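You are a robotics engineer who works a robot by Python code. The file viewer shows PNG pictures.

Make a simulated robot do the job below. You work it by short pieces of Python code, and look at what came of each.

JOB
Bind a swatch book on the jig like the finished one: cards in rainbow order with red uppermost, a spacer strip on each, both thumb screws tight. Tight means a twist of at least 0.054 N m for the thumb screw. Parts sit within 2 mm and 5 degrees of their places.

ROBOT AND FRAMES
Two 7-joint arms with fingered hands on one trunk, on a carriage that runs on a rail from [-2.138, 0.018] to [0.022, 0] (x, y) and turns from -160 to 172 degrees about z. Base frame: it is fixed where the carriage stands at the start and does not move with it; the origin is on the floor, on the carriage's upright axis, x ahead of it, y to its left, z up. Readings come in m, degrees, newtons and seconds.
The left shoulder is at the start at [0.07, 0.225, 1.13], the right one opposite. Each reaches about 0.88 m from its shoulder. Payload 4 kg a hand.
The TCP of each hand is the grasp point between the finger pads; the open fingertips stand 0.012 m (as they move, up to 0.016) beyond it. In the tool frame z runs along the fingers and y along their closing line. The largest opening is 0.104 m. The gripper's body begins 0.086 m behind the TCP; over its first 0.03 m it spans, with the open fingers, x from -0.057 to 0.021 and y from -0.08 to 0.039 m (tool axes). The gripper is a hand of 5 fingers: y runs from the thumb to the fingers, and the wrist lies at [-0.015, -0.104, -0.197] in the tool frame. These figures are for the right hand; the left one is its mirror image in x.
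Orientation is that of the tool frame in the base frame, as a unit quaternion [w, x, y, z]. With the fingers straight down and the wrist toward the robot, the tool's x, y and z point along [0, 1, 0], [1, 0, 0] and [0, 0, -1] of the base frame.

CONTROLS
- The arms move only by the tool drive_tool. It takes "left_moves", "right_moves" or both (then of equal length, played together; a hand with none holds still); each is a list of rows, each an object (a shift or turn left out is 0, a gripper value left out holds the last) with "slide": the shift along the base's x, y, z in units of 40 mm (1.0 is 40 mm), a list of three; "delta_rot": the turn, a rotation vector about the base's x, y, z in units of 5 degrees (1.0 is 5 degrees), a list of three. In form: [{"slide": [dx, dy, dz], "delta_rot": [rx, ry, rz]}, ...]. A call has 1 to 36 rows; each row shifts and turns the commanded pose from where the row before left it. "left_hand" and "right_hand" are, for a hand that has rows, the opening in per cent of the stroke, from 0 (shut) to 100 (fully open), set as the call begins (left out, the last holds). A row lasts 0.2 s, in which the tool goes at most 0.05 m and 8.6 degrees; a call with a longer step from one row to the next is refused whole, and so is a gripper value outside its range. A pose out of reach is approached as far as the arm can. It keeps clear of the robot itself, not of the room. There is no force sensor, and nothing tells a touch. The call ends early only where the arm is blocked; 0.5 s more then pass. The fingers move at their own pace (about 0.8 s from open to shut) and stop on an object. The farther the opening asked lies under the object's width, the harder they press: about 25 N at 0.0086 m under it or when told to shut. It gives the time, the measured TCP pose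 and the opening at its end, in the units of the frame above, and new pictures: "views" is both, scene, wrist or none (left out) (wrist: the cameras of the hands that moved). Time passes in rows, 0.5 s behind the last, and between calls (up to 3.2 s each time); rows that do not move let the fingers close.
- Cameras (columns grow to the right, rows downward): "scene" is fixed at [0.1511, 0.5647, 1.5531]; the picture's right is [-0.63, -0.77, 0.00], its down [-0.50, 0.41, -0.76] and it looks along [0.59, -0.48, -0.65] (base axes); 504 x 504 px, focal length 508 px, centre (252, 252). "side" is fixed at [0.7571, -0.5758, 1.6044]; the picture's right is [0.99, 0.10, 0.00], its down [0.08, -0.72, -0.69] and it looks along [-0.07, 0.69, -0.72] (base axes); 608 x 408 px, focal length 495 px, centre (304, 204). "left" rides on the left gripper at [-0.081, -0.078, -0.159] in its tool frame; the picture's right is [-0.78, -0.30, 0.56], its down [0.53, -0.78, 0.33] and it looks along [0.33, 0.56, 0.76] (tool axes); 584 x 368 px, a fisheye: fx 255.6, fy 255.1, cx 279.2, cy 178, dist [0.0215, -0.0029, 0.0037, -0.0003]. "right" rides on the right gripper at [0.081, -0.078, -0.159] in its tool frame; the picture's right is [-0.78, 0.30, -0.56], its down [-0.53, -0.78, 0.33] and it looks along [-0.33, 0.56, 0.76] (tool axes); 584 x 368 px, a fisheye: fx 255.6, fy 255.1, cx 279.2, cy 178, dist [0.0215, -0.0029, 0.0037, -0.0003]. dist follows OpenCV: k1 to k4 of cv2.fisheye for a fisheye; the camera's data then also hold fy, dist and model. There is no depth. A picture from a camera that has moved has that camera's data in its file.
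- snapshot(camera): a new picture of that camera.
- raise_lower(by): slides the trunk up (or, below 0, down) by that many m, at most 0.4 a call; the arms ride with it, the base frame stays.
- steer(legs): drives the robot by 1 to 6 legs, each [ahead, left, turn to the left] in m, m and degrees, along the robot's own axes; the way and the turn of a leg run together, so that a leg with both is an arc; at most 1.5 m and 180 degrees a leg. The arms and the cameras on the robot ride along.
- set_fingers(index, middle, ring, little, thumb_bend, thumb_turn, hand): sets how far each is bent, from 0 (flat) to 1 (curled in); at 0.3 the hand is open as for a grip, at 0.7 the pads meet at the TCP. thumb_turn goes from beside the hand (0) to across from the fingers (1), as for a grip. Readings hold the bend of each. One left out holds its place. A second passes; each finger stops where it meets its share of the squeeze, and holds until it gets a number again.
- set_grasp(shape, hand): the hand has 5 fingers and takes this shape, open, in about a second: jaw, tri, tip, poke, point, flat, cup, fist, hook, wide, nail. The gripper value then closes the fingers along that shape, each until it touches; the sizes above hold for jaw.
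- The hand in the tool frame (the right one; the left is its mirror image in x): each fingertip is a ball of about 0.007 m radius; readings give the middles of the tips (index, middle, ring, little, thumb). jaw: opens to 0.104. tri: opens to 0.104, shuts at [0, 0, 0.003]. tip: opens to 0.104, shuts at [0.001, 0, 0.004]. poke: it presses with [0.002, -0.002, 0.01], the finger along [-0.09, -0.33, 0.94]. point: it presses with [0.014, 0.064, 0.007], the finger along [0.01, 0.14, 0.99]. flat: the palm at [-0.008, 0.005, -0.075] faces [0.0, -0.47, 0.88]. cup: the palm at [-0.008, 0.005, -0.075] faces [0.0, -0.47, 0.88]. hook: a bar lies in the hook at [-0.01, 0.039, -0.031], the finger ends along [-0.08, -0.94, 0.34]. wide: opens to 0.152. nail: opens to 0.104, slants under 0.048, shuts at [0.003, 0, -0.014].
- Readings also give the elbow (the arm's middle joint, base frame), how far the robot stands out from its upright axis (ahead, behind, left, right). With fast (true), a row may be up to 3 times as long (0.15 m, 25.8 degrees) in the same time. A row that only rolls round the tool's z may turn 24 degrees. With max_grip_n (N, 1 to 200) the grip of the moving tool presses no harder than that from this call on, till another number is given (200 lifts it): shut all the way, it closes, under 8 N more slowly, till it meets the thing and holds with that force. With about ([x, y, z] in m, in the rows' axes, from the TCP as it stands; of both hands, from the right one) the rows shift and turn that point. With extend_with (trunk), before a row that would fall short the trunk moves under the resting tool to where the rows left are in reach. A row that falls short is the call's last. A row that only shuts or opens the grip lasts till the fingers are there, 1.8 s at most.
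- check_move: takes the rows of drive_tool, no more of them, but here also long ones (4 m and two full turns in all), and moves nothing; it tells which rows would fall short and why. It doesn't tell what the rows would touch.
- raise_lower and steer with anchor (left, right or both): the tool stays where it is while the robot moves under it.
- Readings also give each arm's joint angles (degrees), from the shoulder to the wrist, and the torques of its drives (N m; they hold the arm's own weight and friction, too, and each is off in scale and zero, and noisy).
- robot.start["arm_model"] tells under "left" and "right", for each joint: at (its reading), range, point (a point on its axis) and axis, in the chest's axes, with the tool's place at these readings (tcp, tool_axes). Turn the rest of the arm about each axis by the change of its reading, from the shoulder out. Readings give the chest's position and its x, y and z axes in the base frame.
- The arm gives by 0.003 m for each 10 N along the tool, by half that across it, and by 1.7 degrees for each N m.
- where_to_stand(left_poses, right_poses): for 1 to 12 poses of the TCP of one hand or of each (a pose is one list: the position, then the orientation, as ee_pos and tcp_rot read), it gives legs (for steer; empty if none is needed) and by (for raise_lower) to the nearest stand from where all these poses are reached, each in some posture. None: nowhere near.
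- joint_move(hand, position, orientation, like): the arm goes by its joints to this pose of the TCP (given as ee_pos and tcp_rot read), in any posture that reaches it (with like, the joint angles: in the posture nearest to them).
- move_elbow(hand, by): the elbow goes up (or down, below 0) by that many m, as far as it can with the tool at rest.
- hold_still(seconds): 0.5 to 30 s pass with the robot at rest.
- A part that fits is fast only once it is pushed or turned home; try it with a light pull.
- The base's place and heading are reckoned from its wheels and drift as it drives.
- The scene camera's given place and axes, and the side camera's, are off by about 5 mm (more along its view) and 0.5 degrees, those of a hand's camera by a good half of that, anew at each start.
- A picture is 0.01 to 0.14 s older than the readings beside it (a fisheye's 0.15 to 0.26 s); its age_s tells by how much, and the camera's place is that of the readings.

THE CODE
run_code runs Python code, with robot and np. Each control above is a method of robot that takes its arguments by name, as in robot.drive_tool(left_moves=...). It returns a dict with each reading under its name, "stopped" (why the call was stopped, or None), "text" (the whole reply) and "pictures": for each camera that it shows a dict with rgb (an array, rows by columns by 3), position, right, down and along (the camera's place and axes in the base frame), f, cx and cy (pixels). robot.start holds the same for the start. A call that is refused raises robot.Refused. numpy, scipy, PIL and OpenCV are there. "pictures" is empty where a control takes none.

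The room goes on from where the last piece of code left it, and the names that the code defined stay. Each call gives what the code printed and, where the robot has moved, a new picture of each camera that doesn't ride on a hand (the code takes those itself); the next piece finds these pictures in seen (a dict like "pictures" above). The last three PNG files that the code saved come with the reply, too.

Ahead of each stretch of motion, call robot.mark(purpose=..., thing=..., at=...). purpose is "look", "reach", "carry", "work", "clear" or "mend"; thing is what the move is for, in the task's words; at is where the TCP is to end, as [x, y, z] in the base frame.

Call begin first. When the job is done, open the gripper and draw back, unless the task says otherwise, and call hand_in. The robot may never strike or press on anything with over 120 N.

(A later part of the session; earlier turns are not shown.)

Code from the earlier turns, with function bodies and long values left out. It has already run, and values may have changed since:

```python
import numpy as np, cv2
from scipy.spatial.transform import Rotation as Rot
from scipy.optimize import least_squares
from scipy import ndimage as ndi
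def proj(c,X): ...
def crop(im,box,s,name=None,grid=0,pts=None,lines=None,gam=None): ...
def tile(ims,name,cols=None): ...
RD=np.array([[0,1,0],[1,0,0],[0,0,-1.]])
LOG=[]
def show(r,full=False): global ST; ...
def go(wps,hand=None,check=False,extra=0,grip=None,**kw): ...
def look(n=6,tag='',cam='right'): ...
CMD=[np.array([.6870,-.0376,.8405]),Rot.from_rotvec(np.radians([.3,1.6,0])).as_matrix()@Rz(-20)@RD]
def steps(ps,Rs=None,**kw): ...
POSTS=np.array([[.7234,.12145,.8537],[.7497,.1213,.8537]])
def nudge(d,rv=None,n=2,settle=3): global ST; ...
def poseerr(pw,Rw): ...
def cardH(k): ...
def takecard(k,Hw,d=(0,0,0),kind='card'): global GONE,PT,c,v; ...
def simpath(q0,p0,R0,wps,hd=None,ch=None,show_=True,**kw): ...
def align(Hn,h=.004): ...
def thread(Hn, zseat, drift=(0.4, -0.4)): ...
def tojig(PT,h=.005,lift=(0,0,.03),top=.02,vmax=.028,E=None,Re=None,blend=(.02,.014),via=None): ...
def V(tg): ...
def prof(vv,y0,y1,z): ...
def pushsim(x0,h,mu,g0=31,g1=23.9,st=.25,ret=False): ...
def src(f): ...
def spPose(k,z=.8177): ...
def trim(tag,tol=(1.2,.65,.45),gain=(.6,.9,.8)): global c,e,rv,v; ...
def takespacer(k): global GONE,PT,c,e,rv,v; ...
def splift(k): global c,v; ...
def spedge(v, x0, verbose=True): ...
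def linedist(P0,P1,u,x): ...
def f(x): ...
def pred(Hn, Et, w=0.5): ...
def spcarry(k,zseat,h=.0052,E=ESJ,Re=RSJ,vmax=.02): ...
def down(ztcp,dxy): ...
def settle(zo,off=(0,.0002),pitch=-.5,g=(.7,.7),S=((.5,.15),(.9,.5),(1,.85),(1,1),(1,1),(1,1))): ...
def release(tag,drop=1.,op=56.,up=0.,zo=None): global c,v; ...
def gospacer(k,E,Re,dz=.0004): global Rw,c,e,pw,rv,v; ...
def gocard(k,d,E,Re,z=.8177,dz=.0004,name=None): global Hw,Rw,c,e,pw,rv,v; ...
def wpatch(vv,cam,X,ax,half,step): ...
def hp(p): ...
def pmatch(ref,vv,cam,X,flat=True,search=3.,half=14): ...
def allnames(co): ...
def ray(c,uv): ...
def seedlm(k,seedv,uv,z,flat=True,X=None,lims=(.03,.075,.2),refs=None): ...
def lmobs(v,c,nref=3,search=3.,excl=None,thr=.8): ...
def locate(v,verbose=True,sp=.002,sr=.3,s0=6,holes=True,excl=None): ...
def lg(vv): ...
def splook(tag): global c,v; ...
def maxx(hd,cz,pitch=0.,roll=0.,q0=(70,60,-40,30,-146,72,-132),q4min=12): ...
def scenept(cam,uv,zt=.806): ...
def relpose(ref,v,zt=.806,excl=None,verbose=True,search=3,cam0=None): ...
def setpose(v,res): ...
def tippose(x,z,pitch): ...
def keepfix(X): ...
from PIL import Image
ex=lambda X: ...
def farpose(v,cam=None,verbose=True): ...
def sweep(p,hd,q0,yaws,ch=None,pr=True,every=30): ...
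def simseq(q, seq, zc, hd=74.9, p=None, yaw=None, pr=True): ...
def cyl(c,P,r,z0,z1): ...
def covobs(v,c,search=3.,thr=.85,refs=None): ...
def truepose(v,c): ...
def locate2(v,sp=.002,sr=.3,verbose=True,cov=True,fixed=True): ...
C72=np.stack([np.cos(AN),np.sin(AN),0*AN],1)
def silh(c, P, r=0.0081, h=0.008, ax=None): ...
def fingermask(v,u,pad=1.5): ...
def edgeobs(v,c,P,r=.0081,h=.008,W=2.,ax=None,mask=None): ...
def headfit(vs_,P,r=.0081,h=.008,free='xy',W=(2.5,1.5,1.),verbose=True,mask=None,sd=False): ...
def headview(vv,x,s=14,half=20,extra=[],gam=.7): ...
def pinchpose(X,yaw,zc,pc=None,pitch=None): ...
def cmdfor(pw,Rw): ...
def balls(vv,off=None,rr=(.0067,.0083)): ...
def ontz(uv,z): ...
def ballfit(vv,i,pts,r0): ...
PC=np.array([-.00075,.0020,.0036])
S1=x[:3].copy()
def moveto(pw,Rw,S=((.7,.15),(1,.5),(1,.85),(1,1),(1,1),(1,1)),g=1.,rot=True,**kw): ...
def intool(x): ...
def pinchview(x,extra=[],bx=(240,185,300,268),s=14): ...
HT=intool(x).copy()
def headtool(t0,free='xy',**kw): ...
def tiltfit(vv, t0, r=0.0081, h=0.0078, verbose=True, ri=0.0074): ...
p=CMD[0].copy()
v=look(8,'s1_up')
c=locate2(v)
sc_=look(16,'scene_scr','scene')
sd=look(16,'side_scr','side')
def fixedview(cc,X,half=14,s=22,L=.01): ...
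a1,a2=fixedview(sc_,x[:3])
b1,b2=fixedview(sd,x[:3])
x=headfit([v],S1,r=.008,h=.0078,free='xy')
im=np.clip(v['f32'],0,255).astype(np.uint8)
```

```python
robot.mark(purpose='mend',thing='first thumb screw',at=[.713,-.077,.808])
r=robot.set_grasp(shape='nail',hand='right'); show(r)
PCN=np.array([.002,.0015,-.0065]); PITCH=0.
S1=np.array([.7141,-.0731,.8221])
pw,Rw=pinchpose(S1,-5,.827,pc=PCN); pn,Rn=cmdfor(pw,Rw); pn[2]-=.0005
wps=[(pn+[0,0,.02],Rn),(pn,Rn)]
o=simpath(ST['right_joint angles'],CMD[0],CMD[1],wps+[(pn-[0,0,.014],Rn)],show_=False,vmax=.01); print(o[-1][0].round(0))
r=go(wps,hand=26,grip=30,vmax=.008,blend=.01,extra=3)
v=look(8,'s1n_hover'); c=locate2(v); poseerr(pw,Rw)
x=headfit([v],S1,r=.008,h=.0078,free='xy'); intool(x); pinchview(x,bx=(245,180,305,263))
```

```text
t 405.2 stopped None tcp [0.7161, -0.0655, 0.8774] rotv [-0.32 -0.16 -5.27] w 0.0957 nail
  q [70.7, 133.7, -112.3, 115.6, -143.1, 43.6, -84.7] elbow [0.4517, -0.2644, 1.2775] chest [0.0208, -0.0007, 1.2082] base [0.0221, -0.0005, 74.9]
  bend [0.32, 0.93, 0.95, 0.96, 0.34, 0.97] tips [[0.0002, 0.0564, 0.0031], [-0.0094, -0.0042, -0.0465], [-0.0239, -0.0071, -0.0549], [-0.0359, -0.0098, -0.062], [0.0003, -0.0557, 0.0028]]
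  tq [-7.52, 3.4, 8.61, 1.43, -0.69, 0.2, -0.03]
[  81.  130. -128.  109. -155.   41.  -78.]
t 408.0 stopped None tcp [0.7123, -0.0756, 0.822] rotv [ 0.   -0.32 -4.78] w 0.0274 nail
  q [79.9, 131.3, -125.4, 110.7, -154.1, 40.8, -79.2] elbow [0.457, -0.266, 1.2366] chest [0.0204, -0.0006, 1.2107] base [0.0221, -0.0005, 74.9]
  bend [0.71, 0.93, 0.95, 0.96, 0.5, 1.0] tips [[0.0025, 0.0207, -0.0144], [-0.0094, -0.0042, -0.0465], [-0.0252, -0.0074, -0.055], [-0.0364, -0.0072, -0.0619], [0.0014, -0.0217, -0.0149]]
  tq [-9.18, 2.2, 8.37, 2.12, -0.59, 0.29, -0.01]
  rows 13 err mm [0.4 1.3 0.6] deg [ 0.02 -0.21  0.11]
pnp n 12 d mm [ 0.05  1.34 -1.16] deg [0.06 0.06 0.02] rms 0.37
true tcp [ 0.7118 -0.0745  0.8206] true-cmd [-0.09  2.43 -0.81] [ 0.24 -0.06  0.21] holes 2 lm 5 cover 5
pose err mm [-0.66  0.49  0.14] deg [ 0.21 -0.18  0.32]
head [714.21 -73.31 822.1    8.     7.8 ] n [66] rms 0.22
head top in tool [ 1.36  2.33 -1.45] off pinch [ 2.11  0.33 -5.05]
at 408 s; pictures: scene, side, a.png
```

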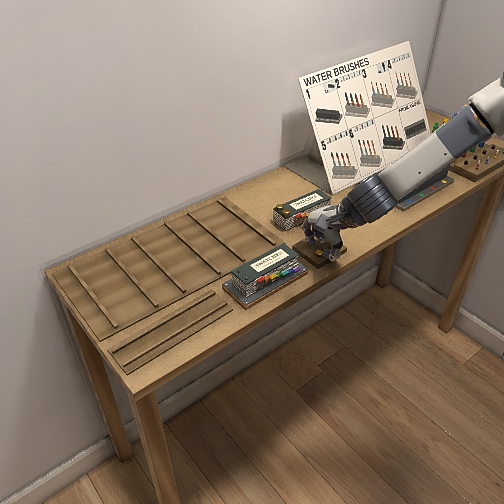

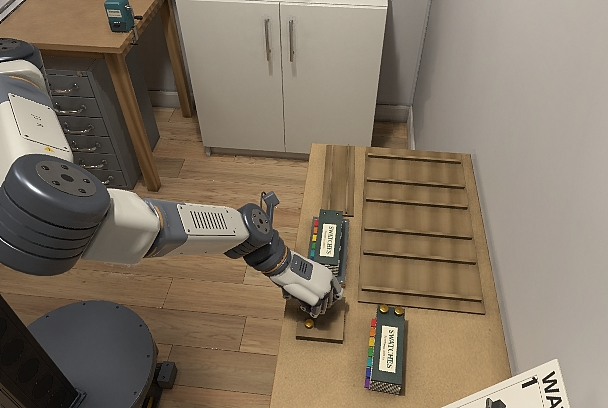

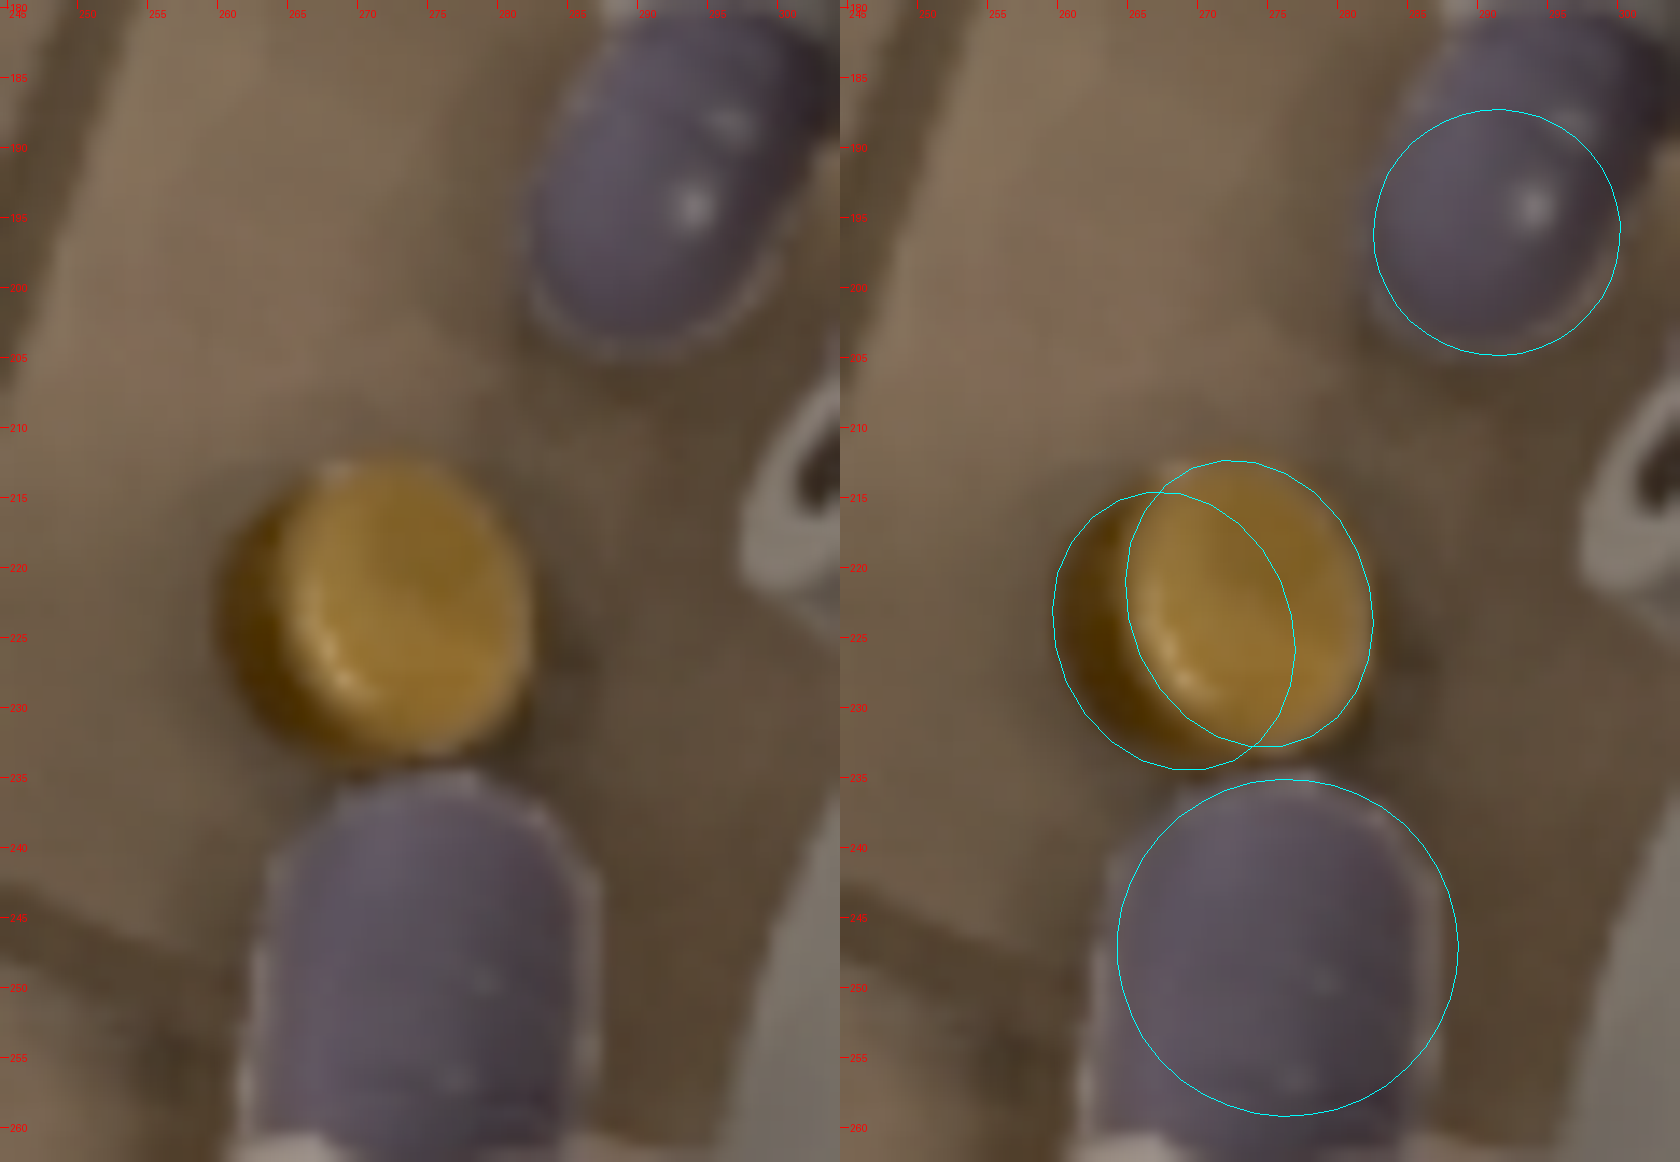

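```python
PCN=np.array([.0021,.0020,-.0065]); PC_T=PC.copy(); PC=PCN
pw,Rw=pinchpose(x[:3],-5,.8132)
r=moveto(pw,Rw)
v=look(8,'s1n_down'); c=locate2(v); poseerr(pw,Rw)
x=headfit([v],S1,r=.008,h=.0078,free='xy'); intool(x); pinchview(x,bx=(255,180,315,263))
```

```text
move [  0.26  -0.76 -13.94] [-0.21  0.18 -0.32]
t 409.4 stopped None tcp [0.7121, -0.0776, 0.8071] rotv [-0.32  0.   -5.27] w 0.0275 nail
  q [81.8, 129.9, -128.3, 109.0, -155.6, 41.0, -77.5] elbow [0.4671, -0.2619, 1.2278] chest [0.0202, -0.0006, 1.2107] base [0.0221, -0.0005, 74.9]
  bend [0.71, 0.93, 0.95, 0.96, 0.5, 1.0] tips [[0.0025, 0.0207, -0.0144], [-0.0094, -0.0042, -0.0465], [-0.0252, -0.0074, -0.055], [-0.0364, -0.0072, -0.0619], [0.0014, -0.0217, -0.0149]]
  tq [-8.96, 1.07, 7.17, 2.46, -0.51, 0.28, -0.02]
err [-0.   0.1 -0.4]
pnp n 11 d mm [0.61 1.11 0.23] deg [-0.04  0.11  0.14] rms 0.37
true tcp [ 0.7124 -0.0758  0.8069] true-cmd [ 0.25  1.91 -0.59] [0.12 0.02 0.11] holes 2 lm 4 cover 5
pose err mm [ 0.34 -0.53  0.22] deg [-0.12  0.08 -0.1 ]
head [714.4  -73.49 822.1    8.     7.8 ] n [59] rms 0.24
head top in tool [  2.4    1.8  -15.19] off pinch [ 0.3  -0.2  -8.69]
at 409 s; pictures: scene, side, a.png
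```

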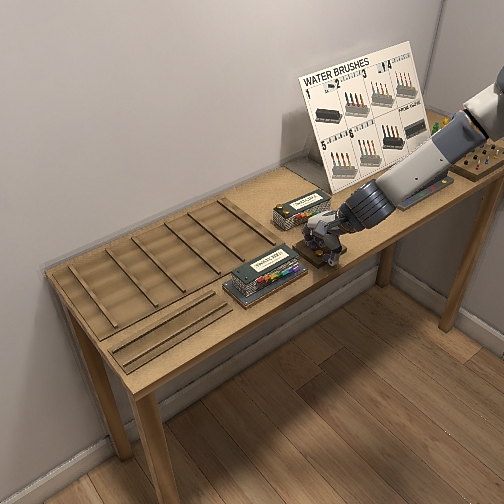

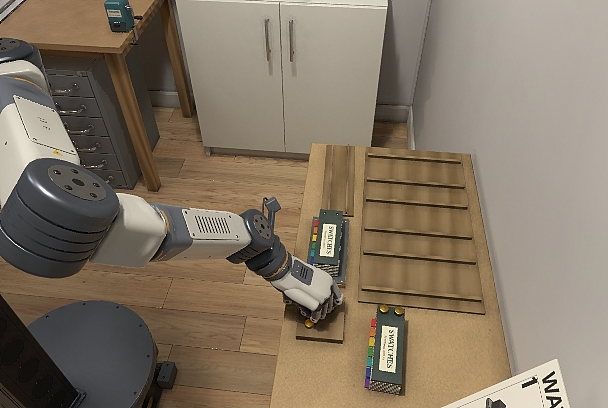

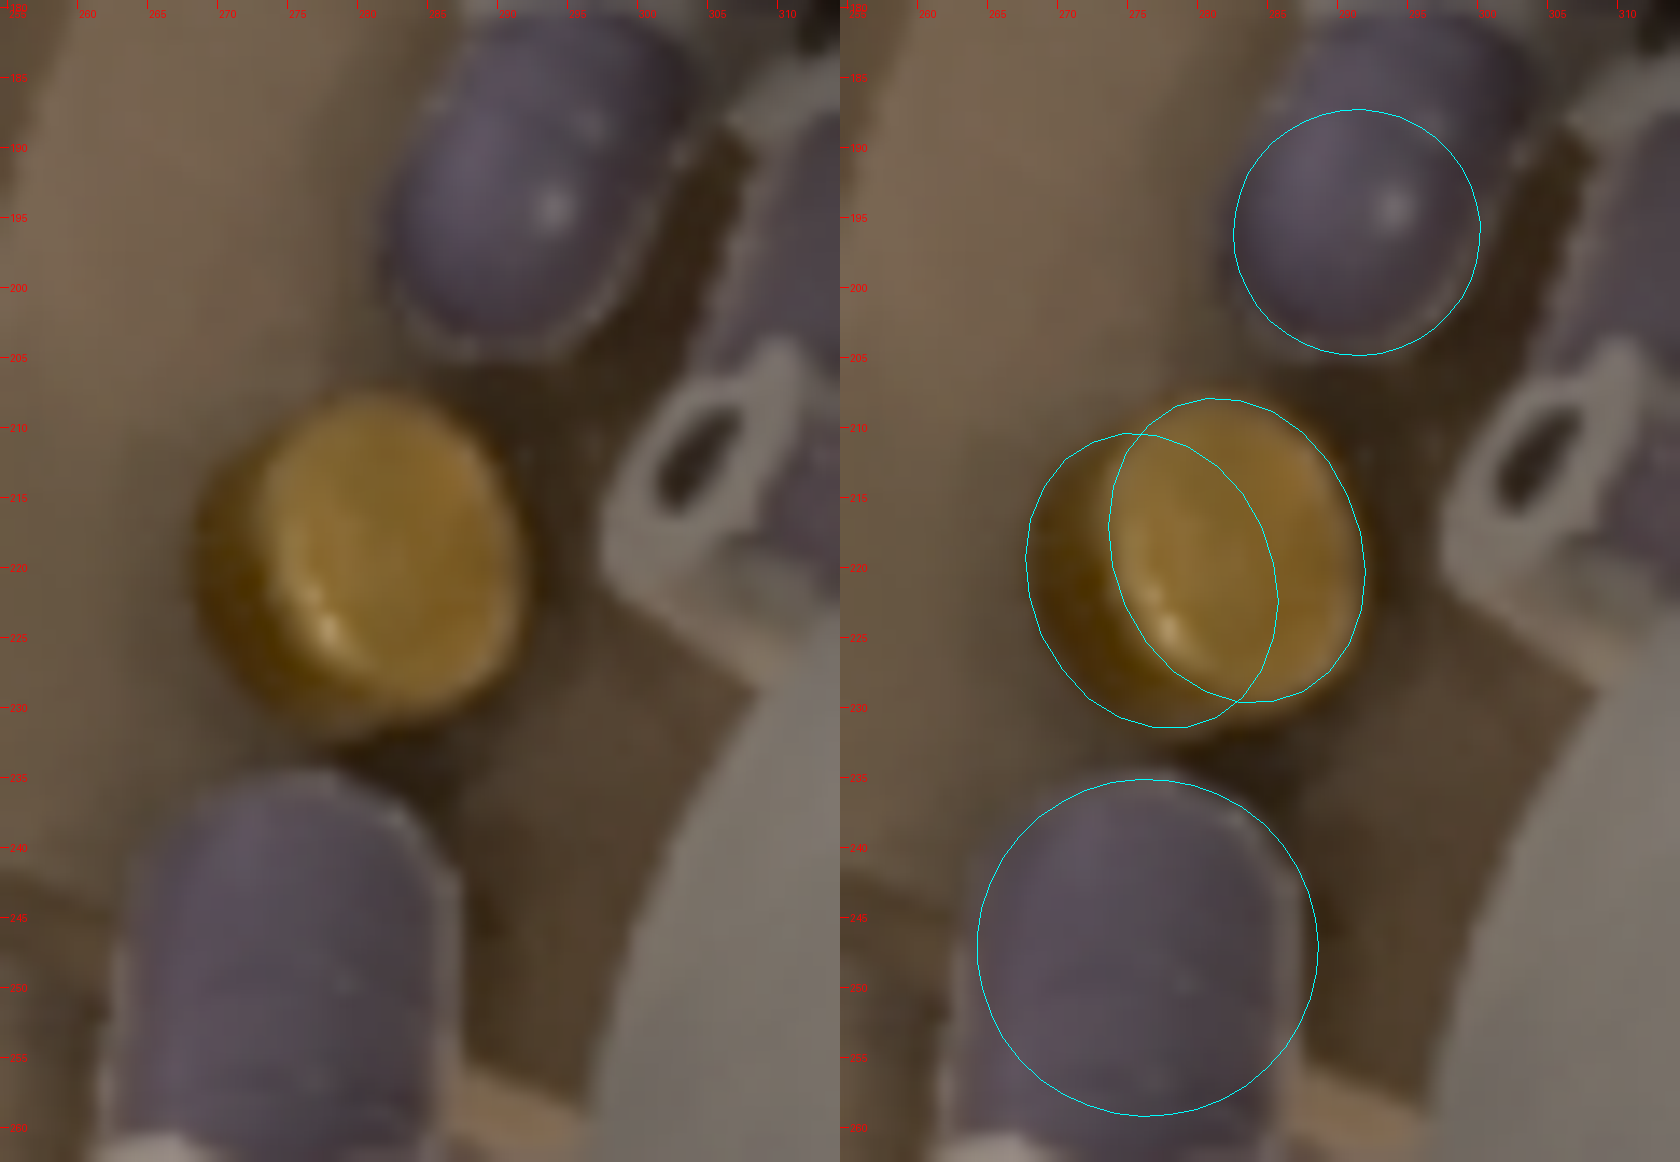

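```python
p=CMD[0]+[0,0,-.0011]
r=steps([p]*7,right_hand=0.,max_grip_n=5)
v=look(8,'s1n_grip'); c=locate2(v)
x=headfit([v],S1,r=.008,h=.0078,free='xy'); HT=intool(x).copy(); tiltfit(v,HT); pinchview(x,bx=(255,180,315,263))
```

```text
t 411.3 stopped None tcp [0.712, -0.0781, 0.8068] rotv [-0.32 -0.16 -5.35] w 0.0124 nail
  q [81.8, 130.0, -128.4, 108.9, -155.8, 41.0, -77.5] elbow [0.4671, -0.2619, 1.2278] chest [0.02, -0.0007, 1.2107] base [0.0221, -0.0005, 74.9]
  bend [0.74, 0.98, 1.0, 1.0, 0.5, 1.0] tips [[0.0036, 0.0129, -0.0147], [-0.0075, -0.0035, -0.0544], [-0.0255, -0.0063, -0.0628], [-0.0362, -0.0079, -0.0683], [0.0033, -0.0141, -0.0153]]
  tq [-7.81, 0.9, 7.0, 3.43, -0.46, 0.09, -0.14]
err [-0.1 -0.4  0.4]
pnp n 11 d mm [ 0.5   1.3  -0.05] deg [-0.05  0.08  0.11] rms 0.34
true tcp [ 0.7122 -0.0761  0.8064] true-cmd [ 0.04  1.55 -0.04] [ 0.09 -0.05  0.04] holes 2 lm 4 cover 5
head [713.86 -73.54 822.1    8.     7.8 ] n [32] rms 0.23
head top in tool [  2.67   1.47 -15.74] off pinch [ 0.57 -0.53 -9.24]
s1n_grip tool [  3.05   1.78 -15.74] world [714.21 -73.2  822.1 ] tilt [-3.4  5.2] n 32 12 rms 0.33
at 411 s; pictures: scene, side, a.png
```

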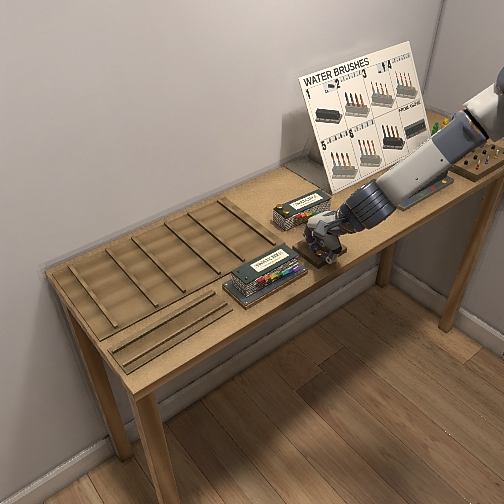

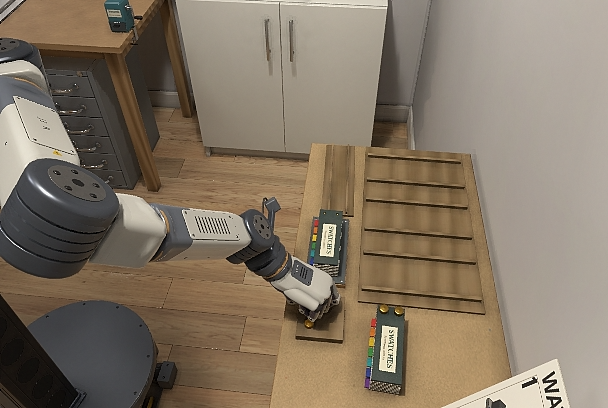

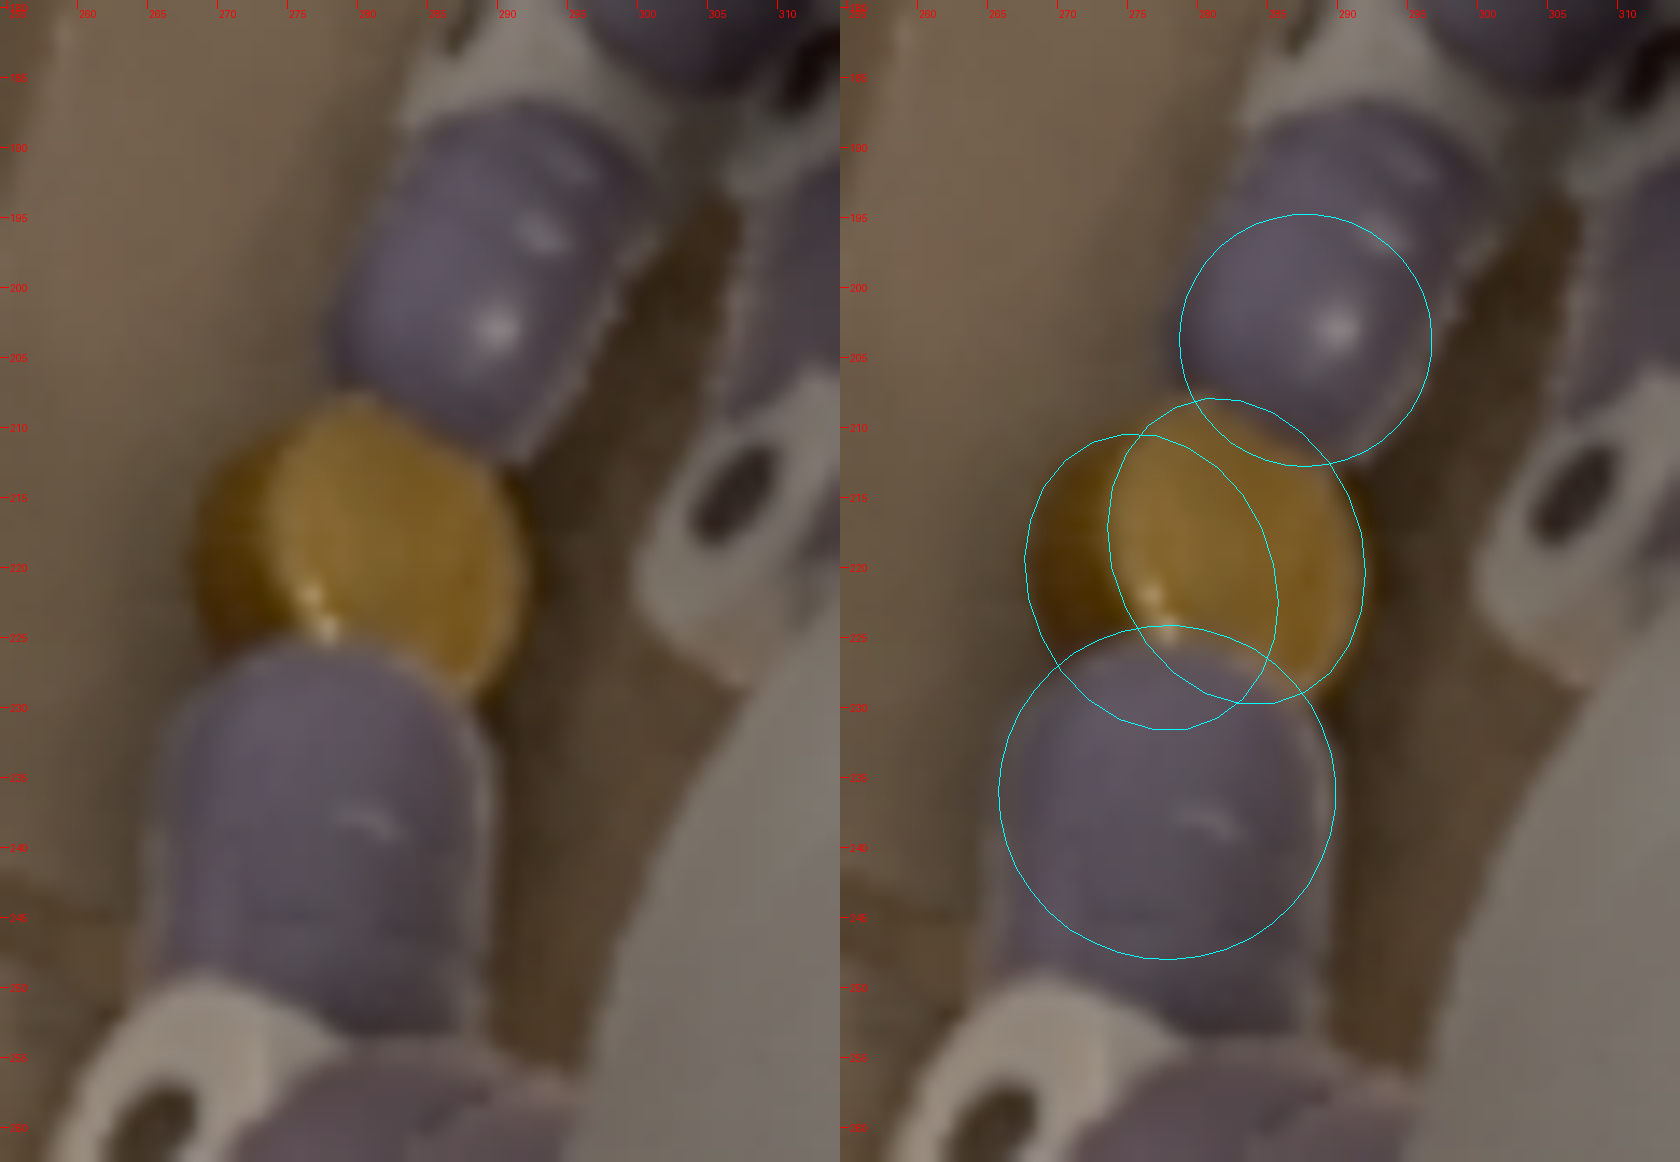

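```python
robot.mark(purpose='carry',thing='first thumb screw',at=[.748,.12,.855])
p=CMD[0].copy()
r=steps([p+[0,0,z] for z in (.0015,.0035,.005,.005,.005,.005)])
v=look(8,'s1n_lift'); c=locate2(v)
x=headtool(HT); tiltfit(v,HT)
def cmp(tags,bx=(262,200,300,238),s=16): tile([crop(np.clip(V(t)['f32'],0,255).astype(np.uint8),bx,s,grid=5,gam=.65) for t in tags],'a.png',cols=3)
cmp(['s1n_grip','s1n_lift'])
```

```text
t 412.7 stopped None tcp [0.7124, -0.0766, 0.8107] rotv [-0.32  0.   -5.27] w 0.0114 nail
  q [81.0, 130.1, -127.5, 109.4, -155.1, 41.0, -77.8] elbow [0.4645, -0.2618, 1.2316] chest [0.0204, -0.0006, 1.2107] base [0.0221, -0.0005, 74.9]
  bend [0.74, 0.99, 1.0, 1.0, 0.5, 1.0] tips [[0.0041, 0.0118, -0.0137], [-0.0075, -0.0029, -0.0567], [-0.0249, -0.0048, -0.0638], [-0.0373, -0.006, -0.0688], [0.0033, -0.0141, -0.0153]]
  tq [-8.28, 1.44, 8.28, 2.69, -0.63, 0.31, 0.04]
err [ 0.3  1.1 -0.7]
pnp n 11 d mm [ 0.9   2.4  -1.03] deg [-0.04  0.18 -0.06] rms 0.39
true tcp [ 0.7119 -0.0758  0.81  ] true-cmd [-0.22  1.83 -1.43] [0.02 0.14 0.03] holes 1 lm 5 cover 5
head [713.38 -73.15 825.7    8.     7.8 ] n [33] rms 0.24
head top in tool [  2.74   1.18 -15.74] off pinch [ 0.64 -0.82 -9.24]
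s1n_lift tool [  3.18   1.79 -15.74] world [714.03 -72.77 825.7 ] tilt [-3.8  6.3] n 30 11 rms 0.34
at 413 s; pictures: scene, side, a.png
```

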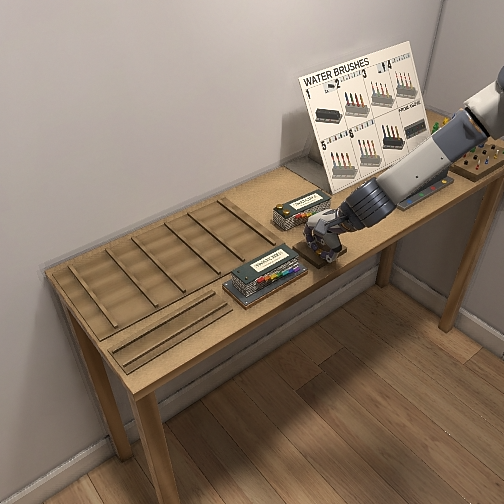

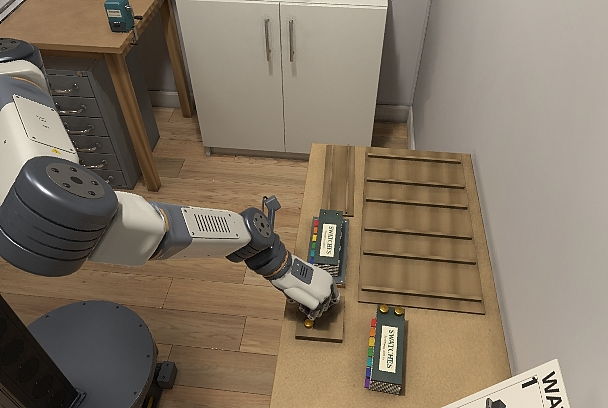

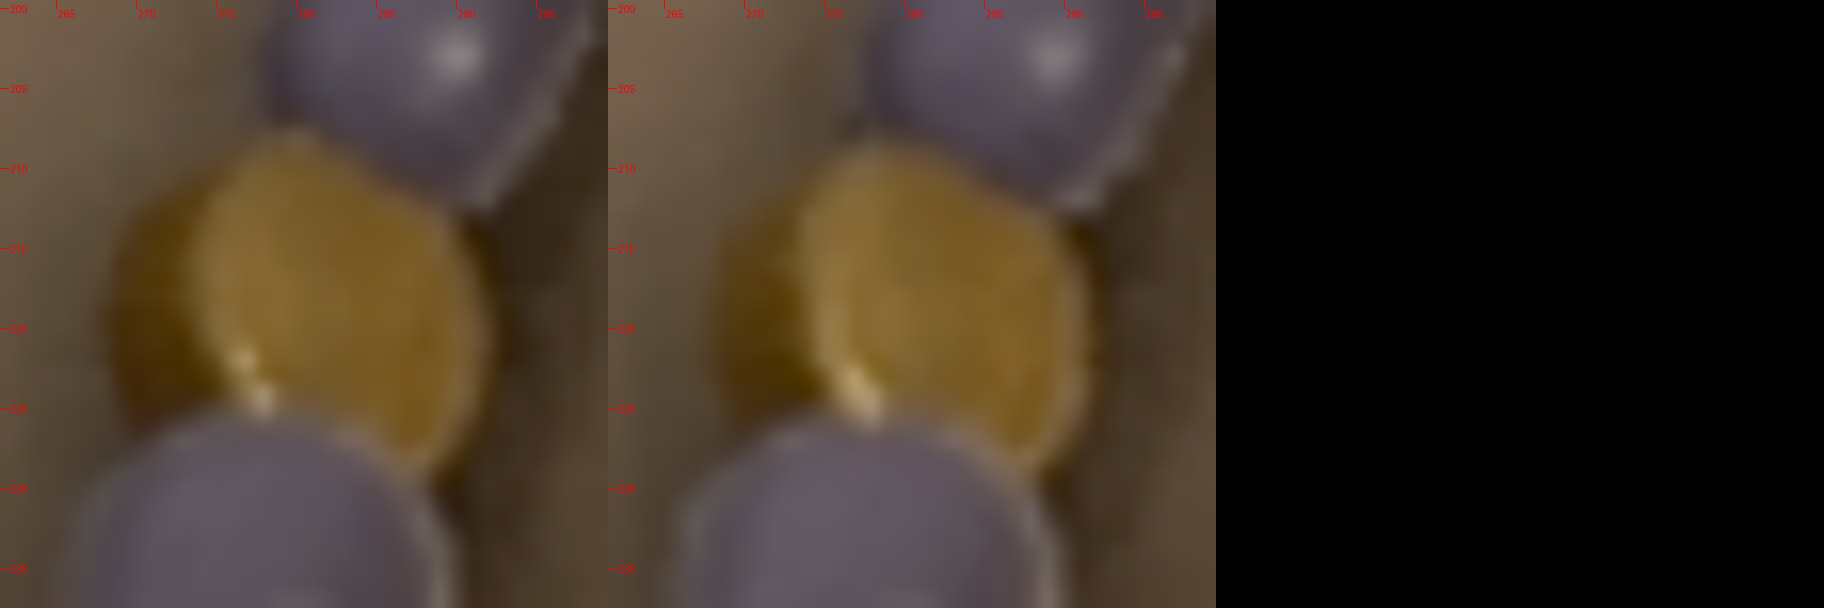

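```python
r=robot.hold_still(seconds=1.5); show(r)
v=look(8,'s1n_lift2'); c=locate2(v)
x=headtool(HT); tiltfit(v,HT)
cmp(['s1n_grip','s1n_lift','s1n_lift2'])
```

```text
t 414.2 stopped None tcp [0.7124, -0.0765, 0.8106] rotv [-0.32  0.   -5.27] w 0.0114 nail
  q [81.0, 130.1, -127.5, 109.4, -155.1, 41.0, -77.8] elbow [0.4645, -0.2618, 1.2316] chest [0.0204, -0.0006, 1.2107] base [0.0221, -0.0005, 74.9]
  bend [0.74, 0.99, 1.0, 1.0, 0.5, 1.0] tips [[0.0041, 0.0118, -0.0137], [-0.0075, -0.0029, -0.0567], [-0.0249, -0.0048, -0.0638], [-0.0373, -0.006, -0.0688], [0.0033, -0.0141, -0.0153]]
  tq [-8.29, 1.58, 8.52, 2.34, -0.71, 0.35, -0.03]
pnp n 10 d mm [ 0.61  1.9  -0.84] deg [0.03 0.1  0.02] rms 0.32
true tcp [ 0.7121 -0.0759  0.81  ] true-cmd [-0.04  1.75 -1.37] [0.1  0.05 0.11] holes 1 lm 4 cover 5
head [713.62 -73.27 825.77   8.     7.8 ] n [33] rms 0.28
head top in tool [  2.73   1.27 -15.74] off pinch [ 0.63 -0.73 -9.24]
s1n_lift2 tool [  3.17   1.75 -15.74] world [714.13 -72.87 825.77] tilt [-3.5  7.6] n 31 12 rms 0.37
at 414 s; pictures: scene, side, a.png
```

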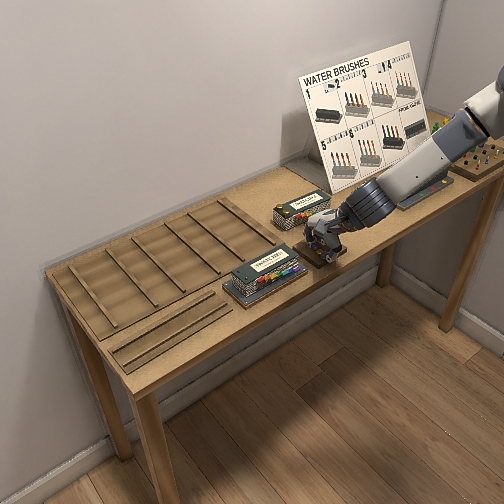

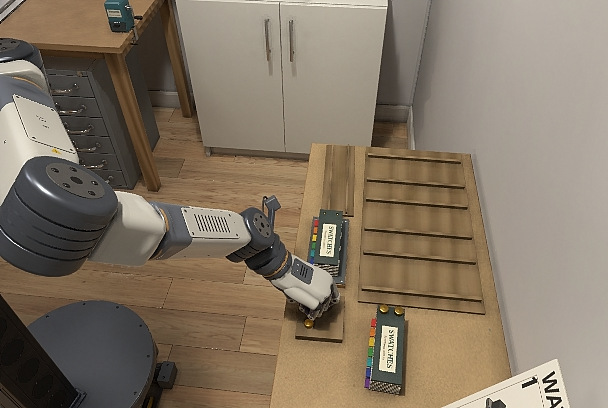

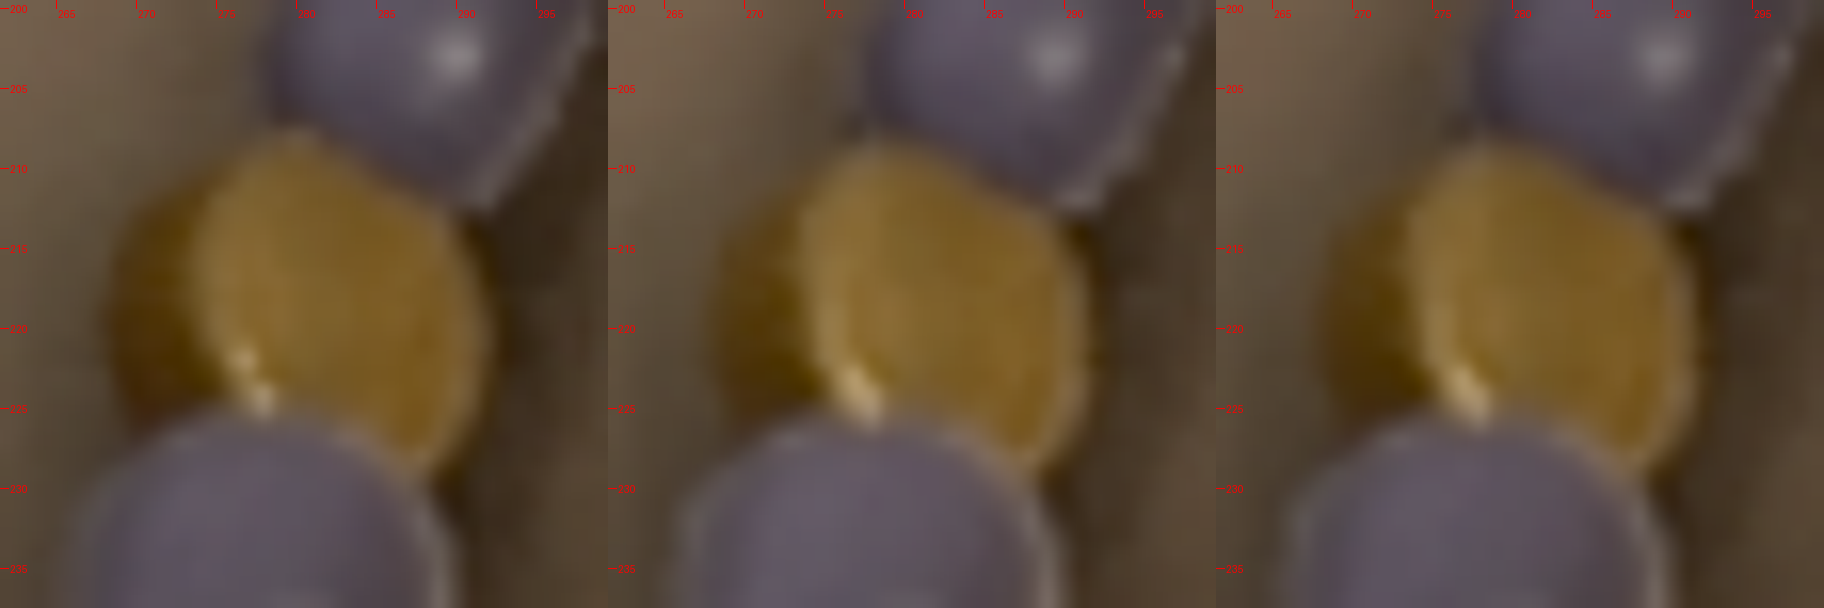

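```python
p=CMD[0].copy()
r=steps([p+[0,0,z] for z in (.003,.007,.012,.02,.03,.042,.054,.062,.062,.062)])
v=look(8,'s1n_up'); c=locate2(v)
x=headtool(HT); tiltfit(v,HT)
sc_=look(16,'scene_scr','scene'); sd=look(16,'side_scr','side')
im=np.clip(v['f32'],0,255).astype(np.uint8)
a1,a2=fixedview(sc_,x[:3]); b1,b2=fixedview(sd,x[:3])
tile([a1,b1,crop(im,(256,198,300,242),14,grid=5,gam=.65),a2,b2,crop(im,(256,198,300,242),14,grid=5,gam=.65,lines=cyl(c,x,.008,x[2]-.0078,x[2])+[proj(c,np.array([x[:3],x[:3]-[0,0,.0178]]))])],'a.png',cols=3)
```

```text
t 416.3 stopped None tcp [0.7115, -0.0758, 0.8717] rotv [-0.49  0.   -5.19] w 0.0114 nail
  q [71.2, 134.6, -114.5, 115.3, -145.2, 41.8, -83.9] elbow [0.4477, -0.2663, 1.2775] chest [0.0205, -0.0006, 1.211] base [0.0221, -0.0005, 74.9]
  bend [0.74, 0.99, 1.0, 1.0, 0.5, 1.0] tips [[0.0041, 0.0118, -0.0137], [-0.0075, -0.0029, -0.0567], [-0.0249, -0.0048, -0.0638], [-0.0373, -0.006, -0.0688], [0.0033, -0.0141, -0.0153]]
  tq [-8.41, 3.91, 8.93, 2.12, -0.65, 0.21, -0.07]
err [-0.6  1.9 -1.7]
pnp n 11 d mm [ 0.1   3.47 -1.37] deg [ 0.03  0.07 -0.01] rms 0.36
true tcp [ 0.7117 -0.0753  0.8716] true-cmd [-0.38  2.37 -1.83] [-0.01  0.13 -0.09] holes 1 lm 5 cover 5
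head [713.37 -72.33 887.3    8.     7.8 ] n [33] rms 0.34
head top in tool [  3.03   1.3  -15.74] off pinch [ 0.93 -0.7  -9.24]
s1n_up tool [  2.71   1.11 -15.74] world [713.15 -72.64 887.3 ] tilt [4.2 0.9] n 32 9 rms 0.32
at 416 s; pictures: scene, side, a.png
```

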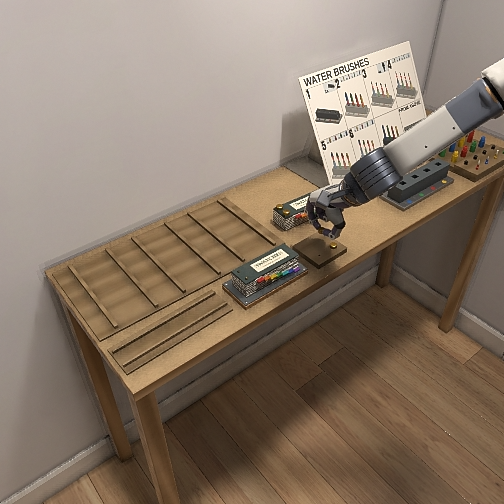

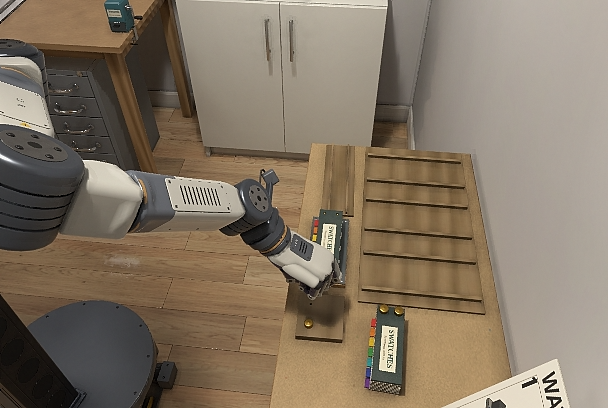

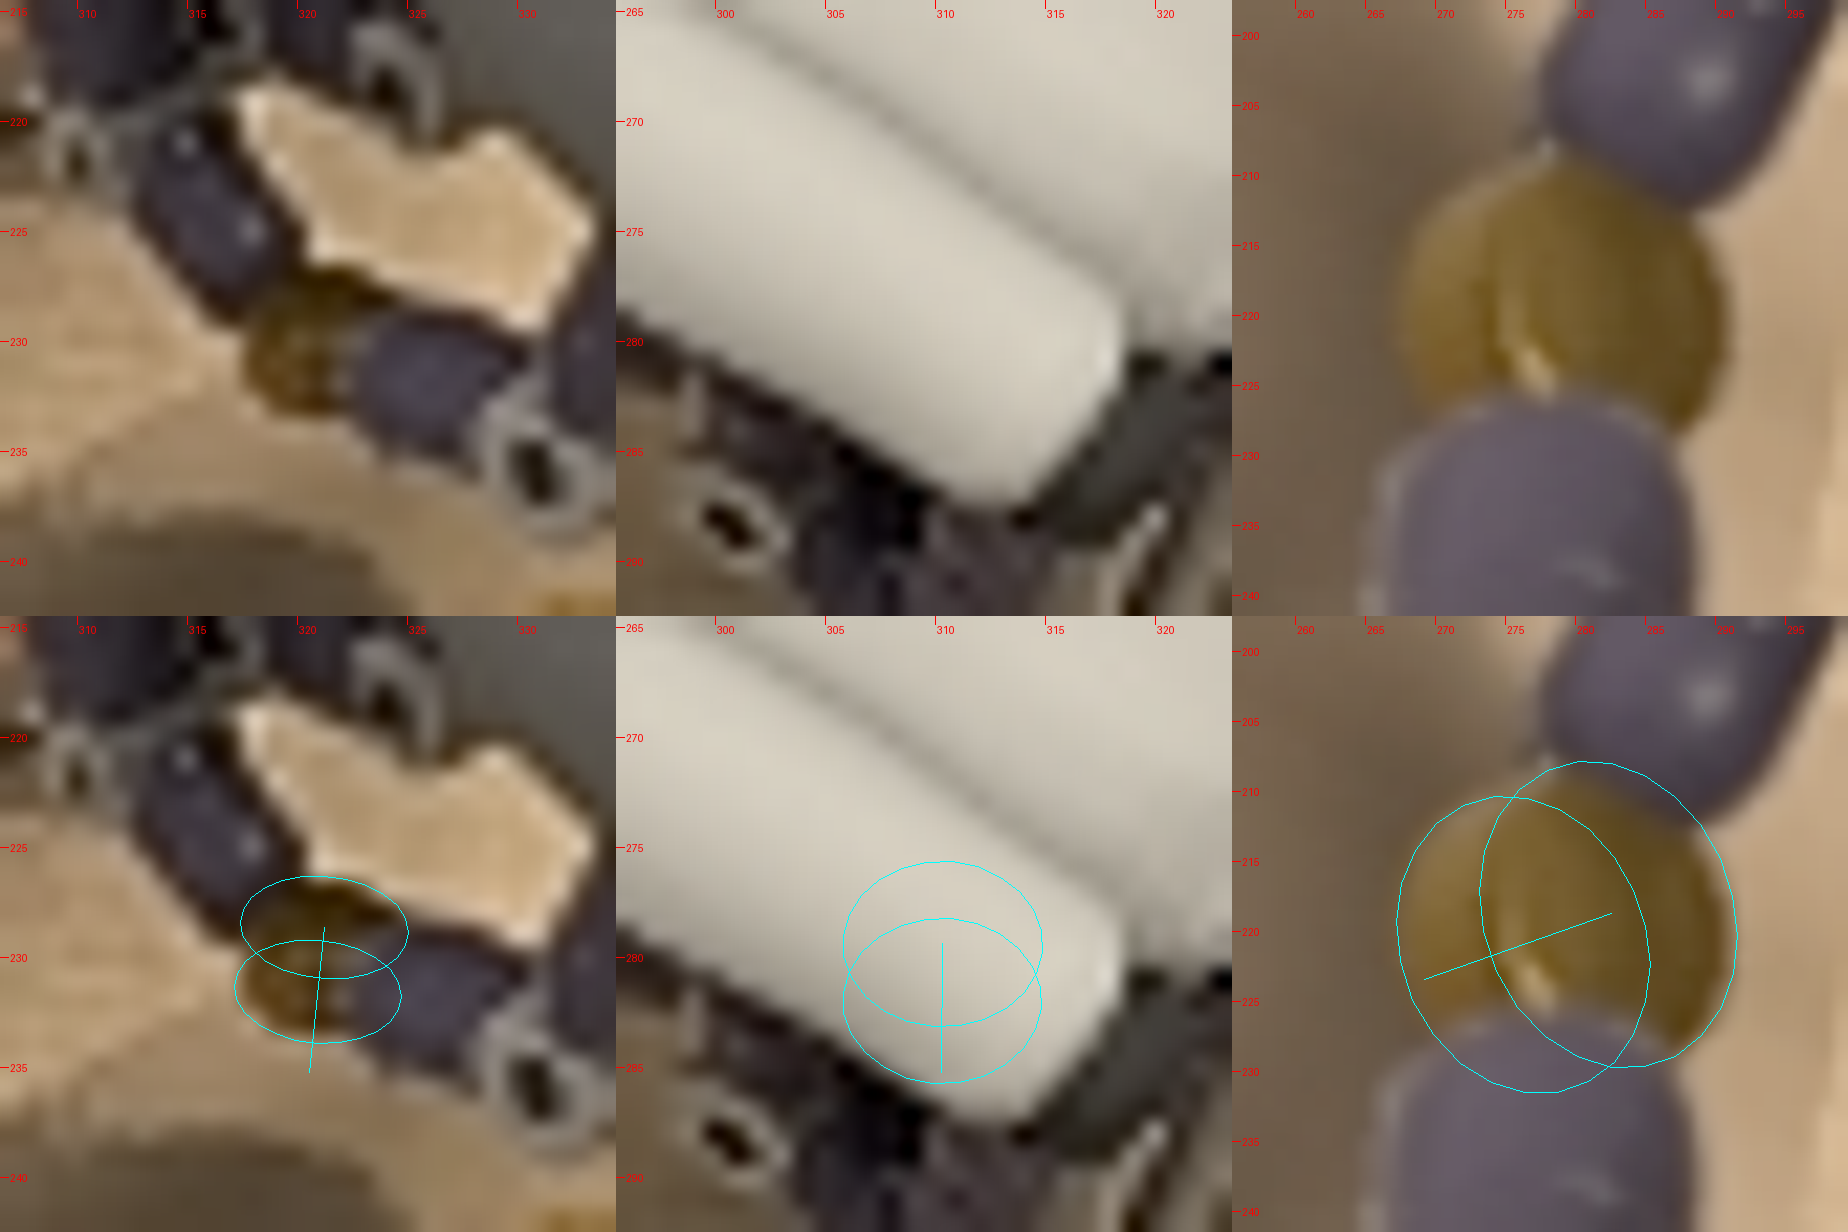

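```python
ims=[]
def ortho(vv,X,half=.006,ppm=36,z=None,lines=None):
    cc=vv['pnp']; n=int(2*half*1000*ppm); g=(np.arange(n)-n/2+.5)/ppm/1000; XX,YY=np.meshgrid(X[0]-g,X[1]-g,indexing='ij')
    P=np.stack([XX.ravel(),YY.ravel(),np.full(n*n,X[2] if z is None else z)],1); u=proj(cc,P)
    I=np.stack([ndi.map_coordinates(vv['f32'][...,k],[u[:,1],u[:,0]],order=3).reshape(n,n) for k in range(3)],-1)
    I=(255*np.clip(I/255,0,1)**.7).astype(np.uint8).copy()
    for r_ in (lines or (.0025,)): cv2.circle(I,(n//2,n//2),int(r_*1000*ppm),(0,255,255),1)
    cv2.drawMarker(I,(n//2,n//2),(0,255,0),cv2.MARKER_CROSS,14,1)
    return Image.fromarray(I)
for P_ in POSTS[::-1]:
    for tg in ('front_rel','cover_up','s1_via','s1n_up'): ims.append(ortho(V(tg),P_))
ims.append(ortho(v,np.r_[S1[:2],.8136],lines=(.002,)))
tile(ims,'a.png',cols=4)
```

```text
at 416 s; pictures: a.png
```

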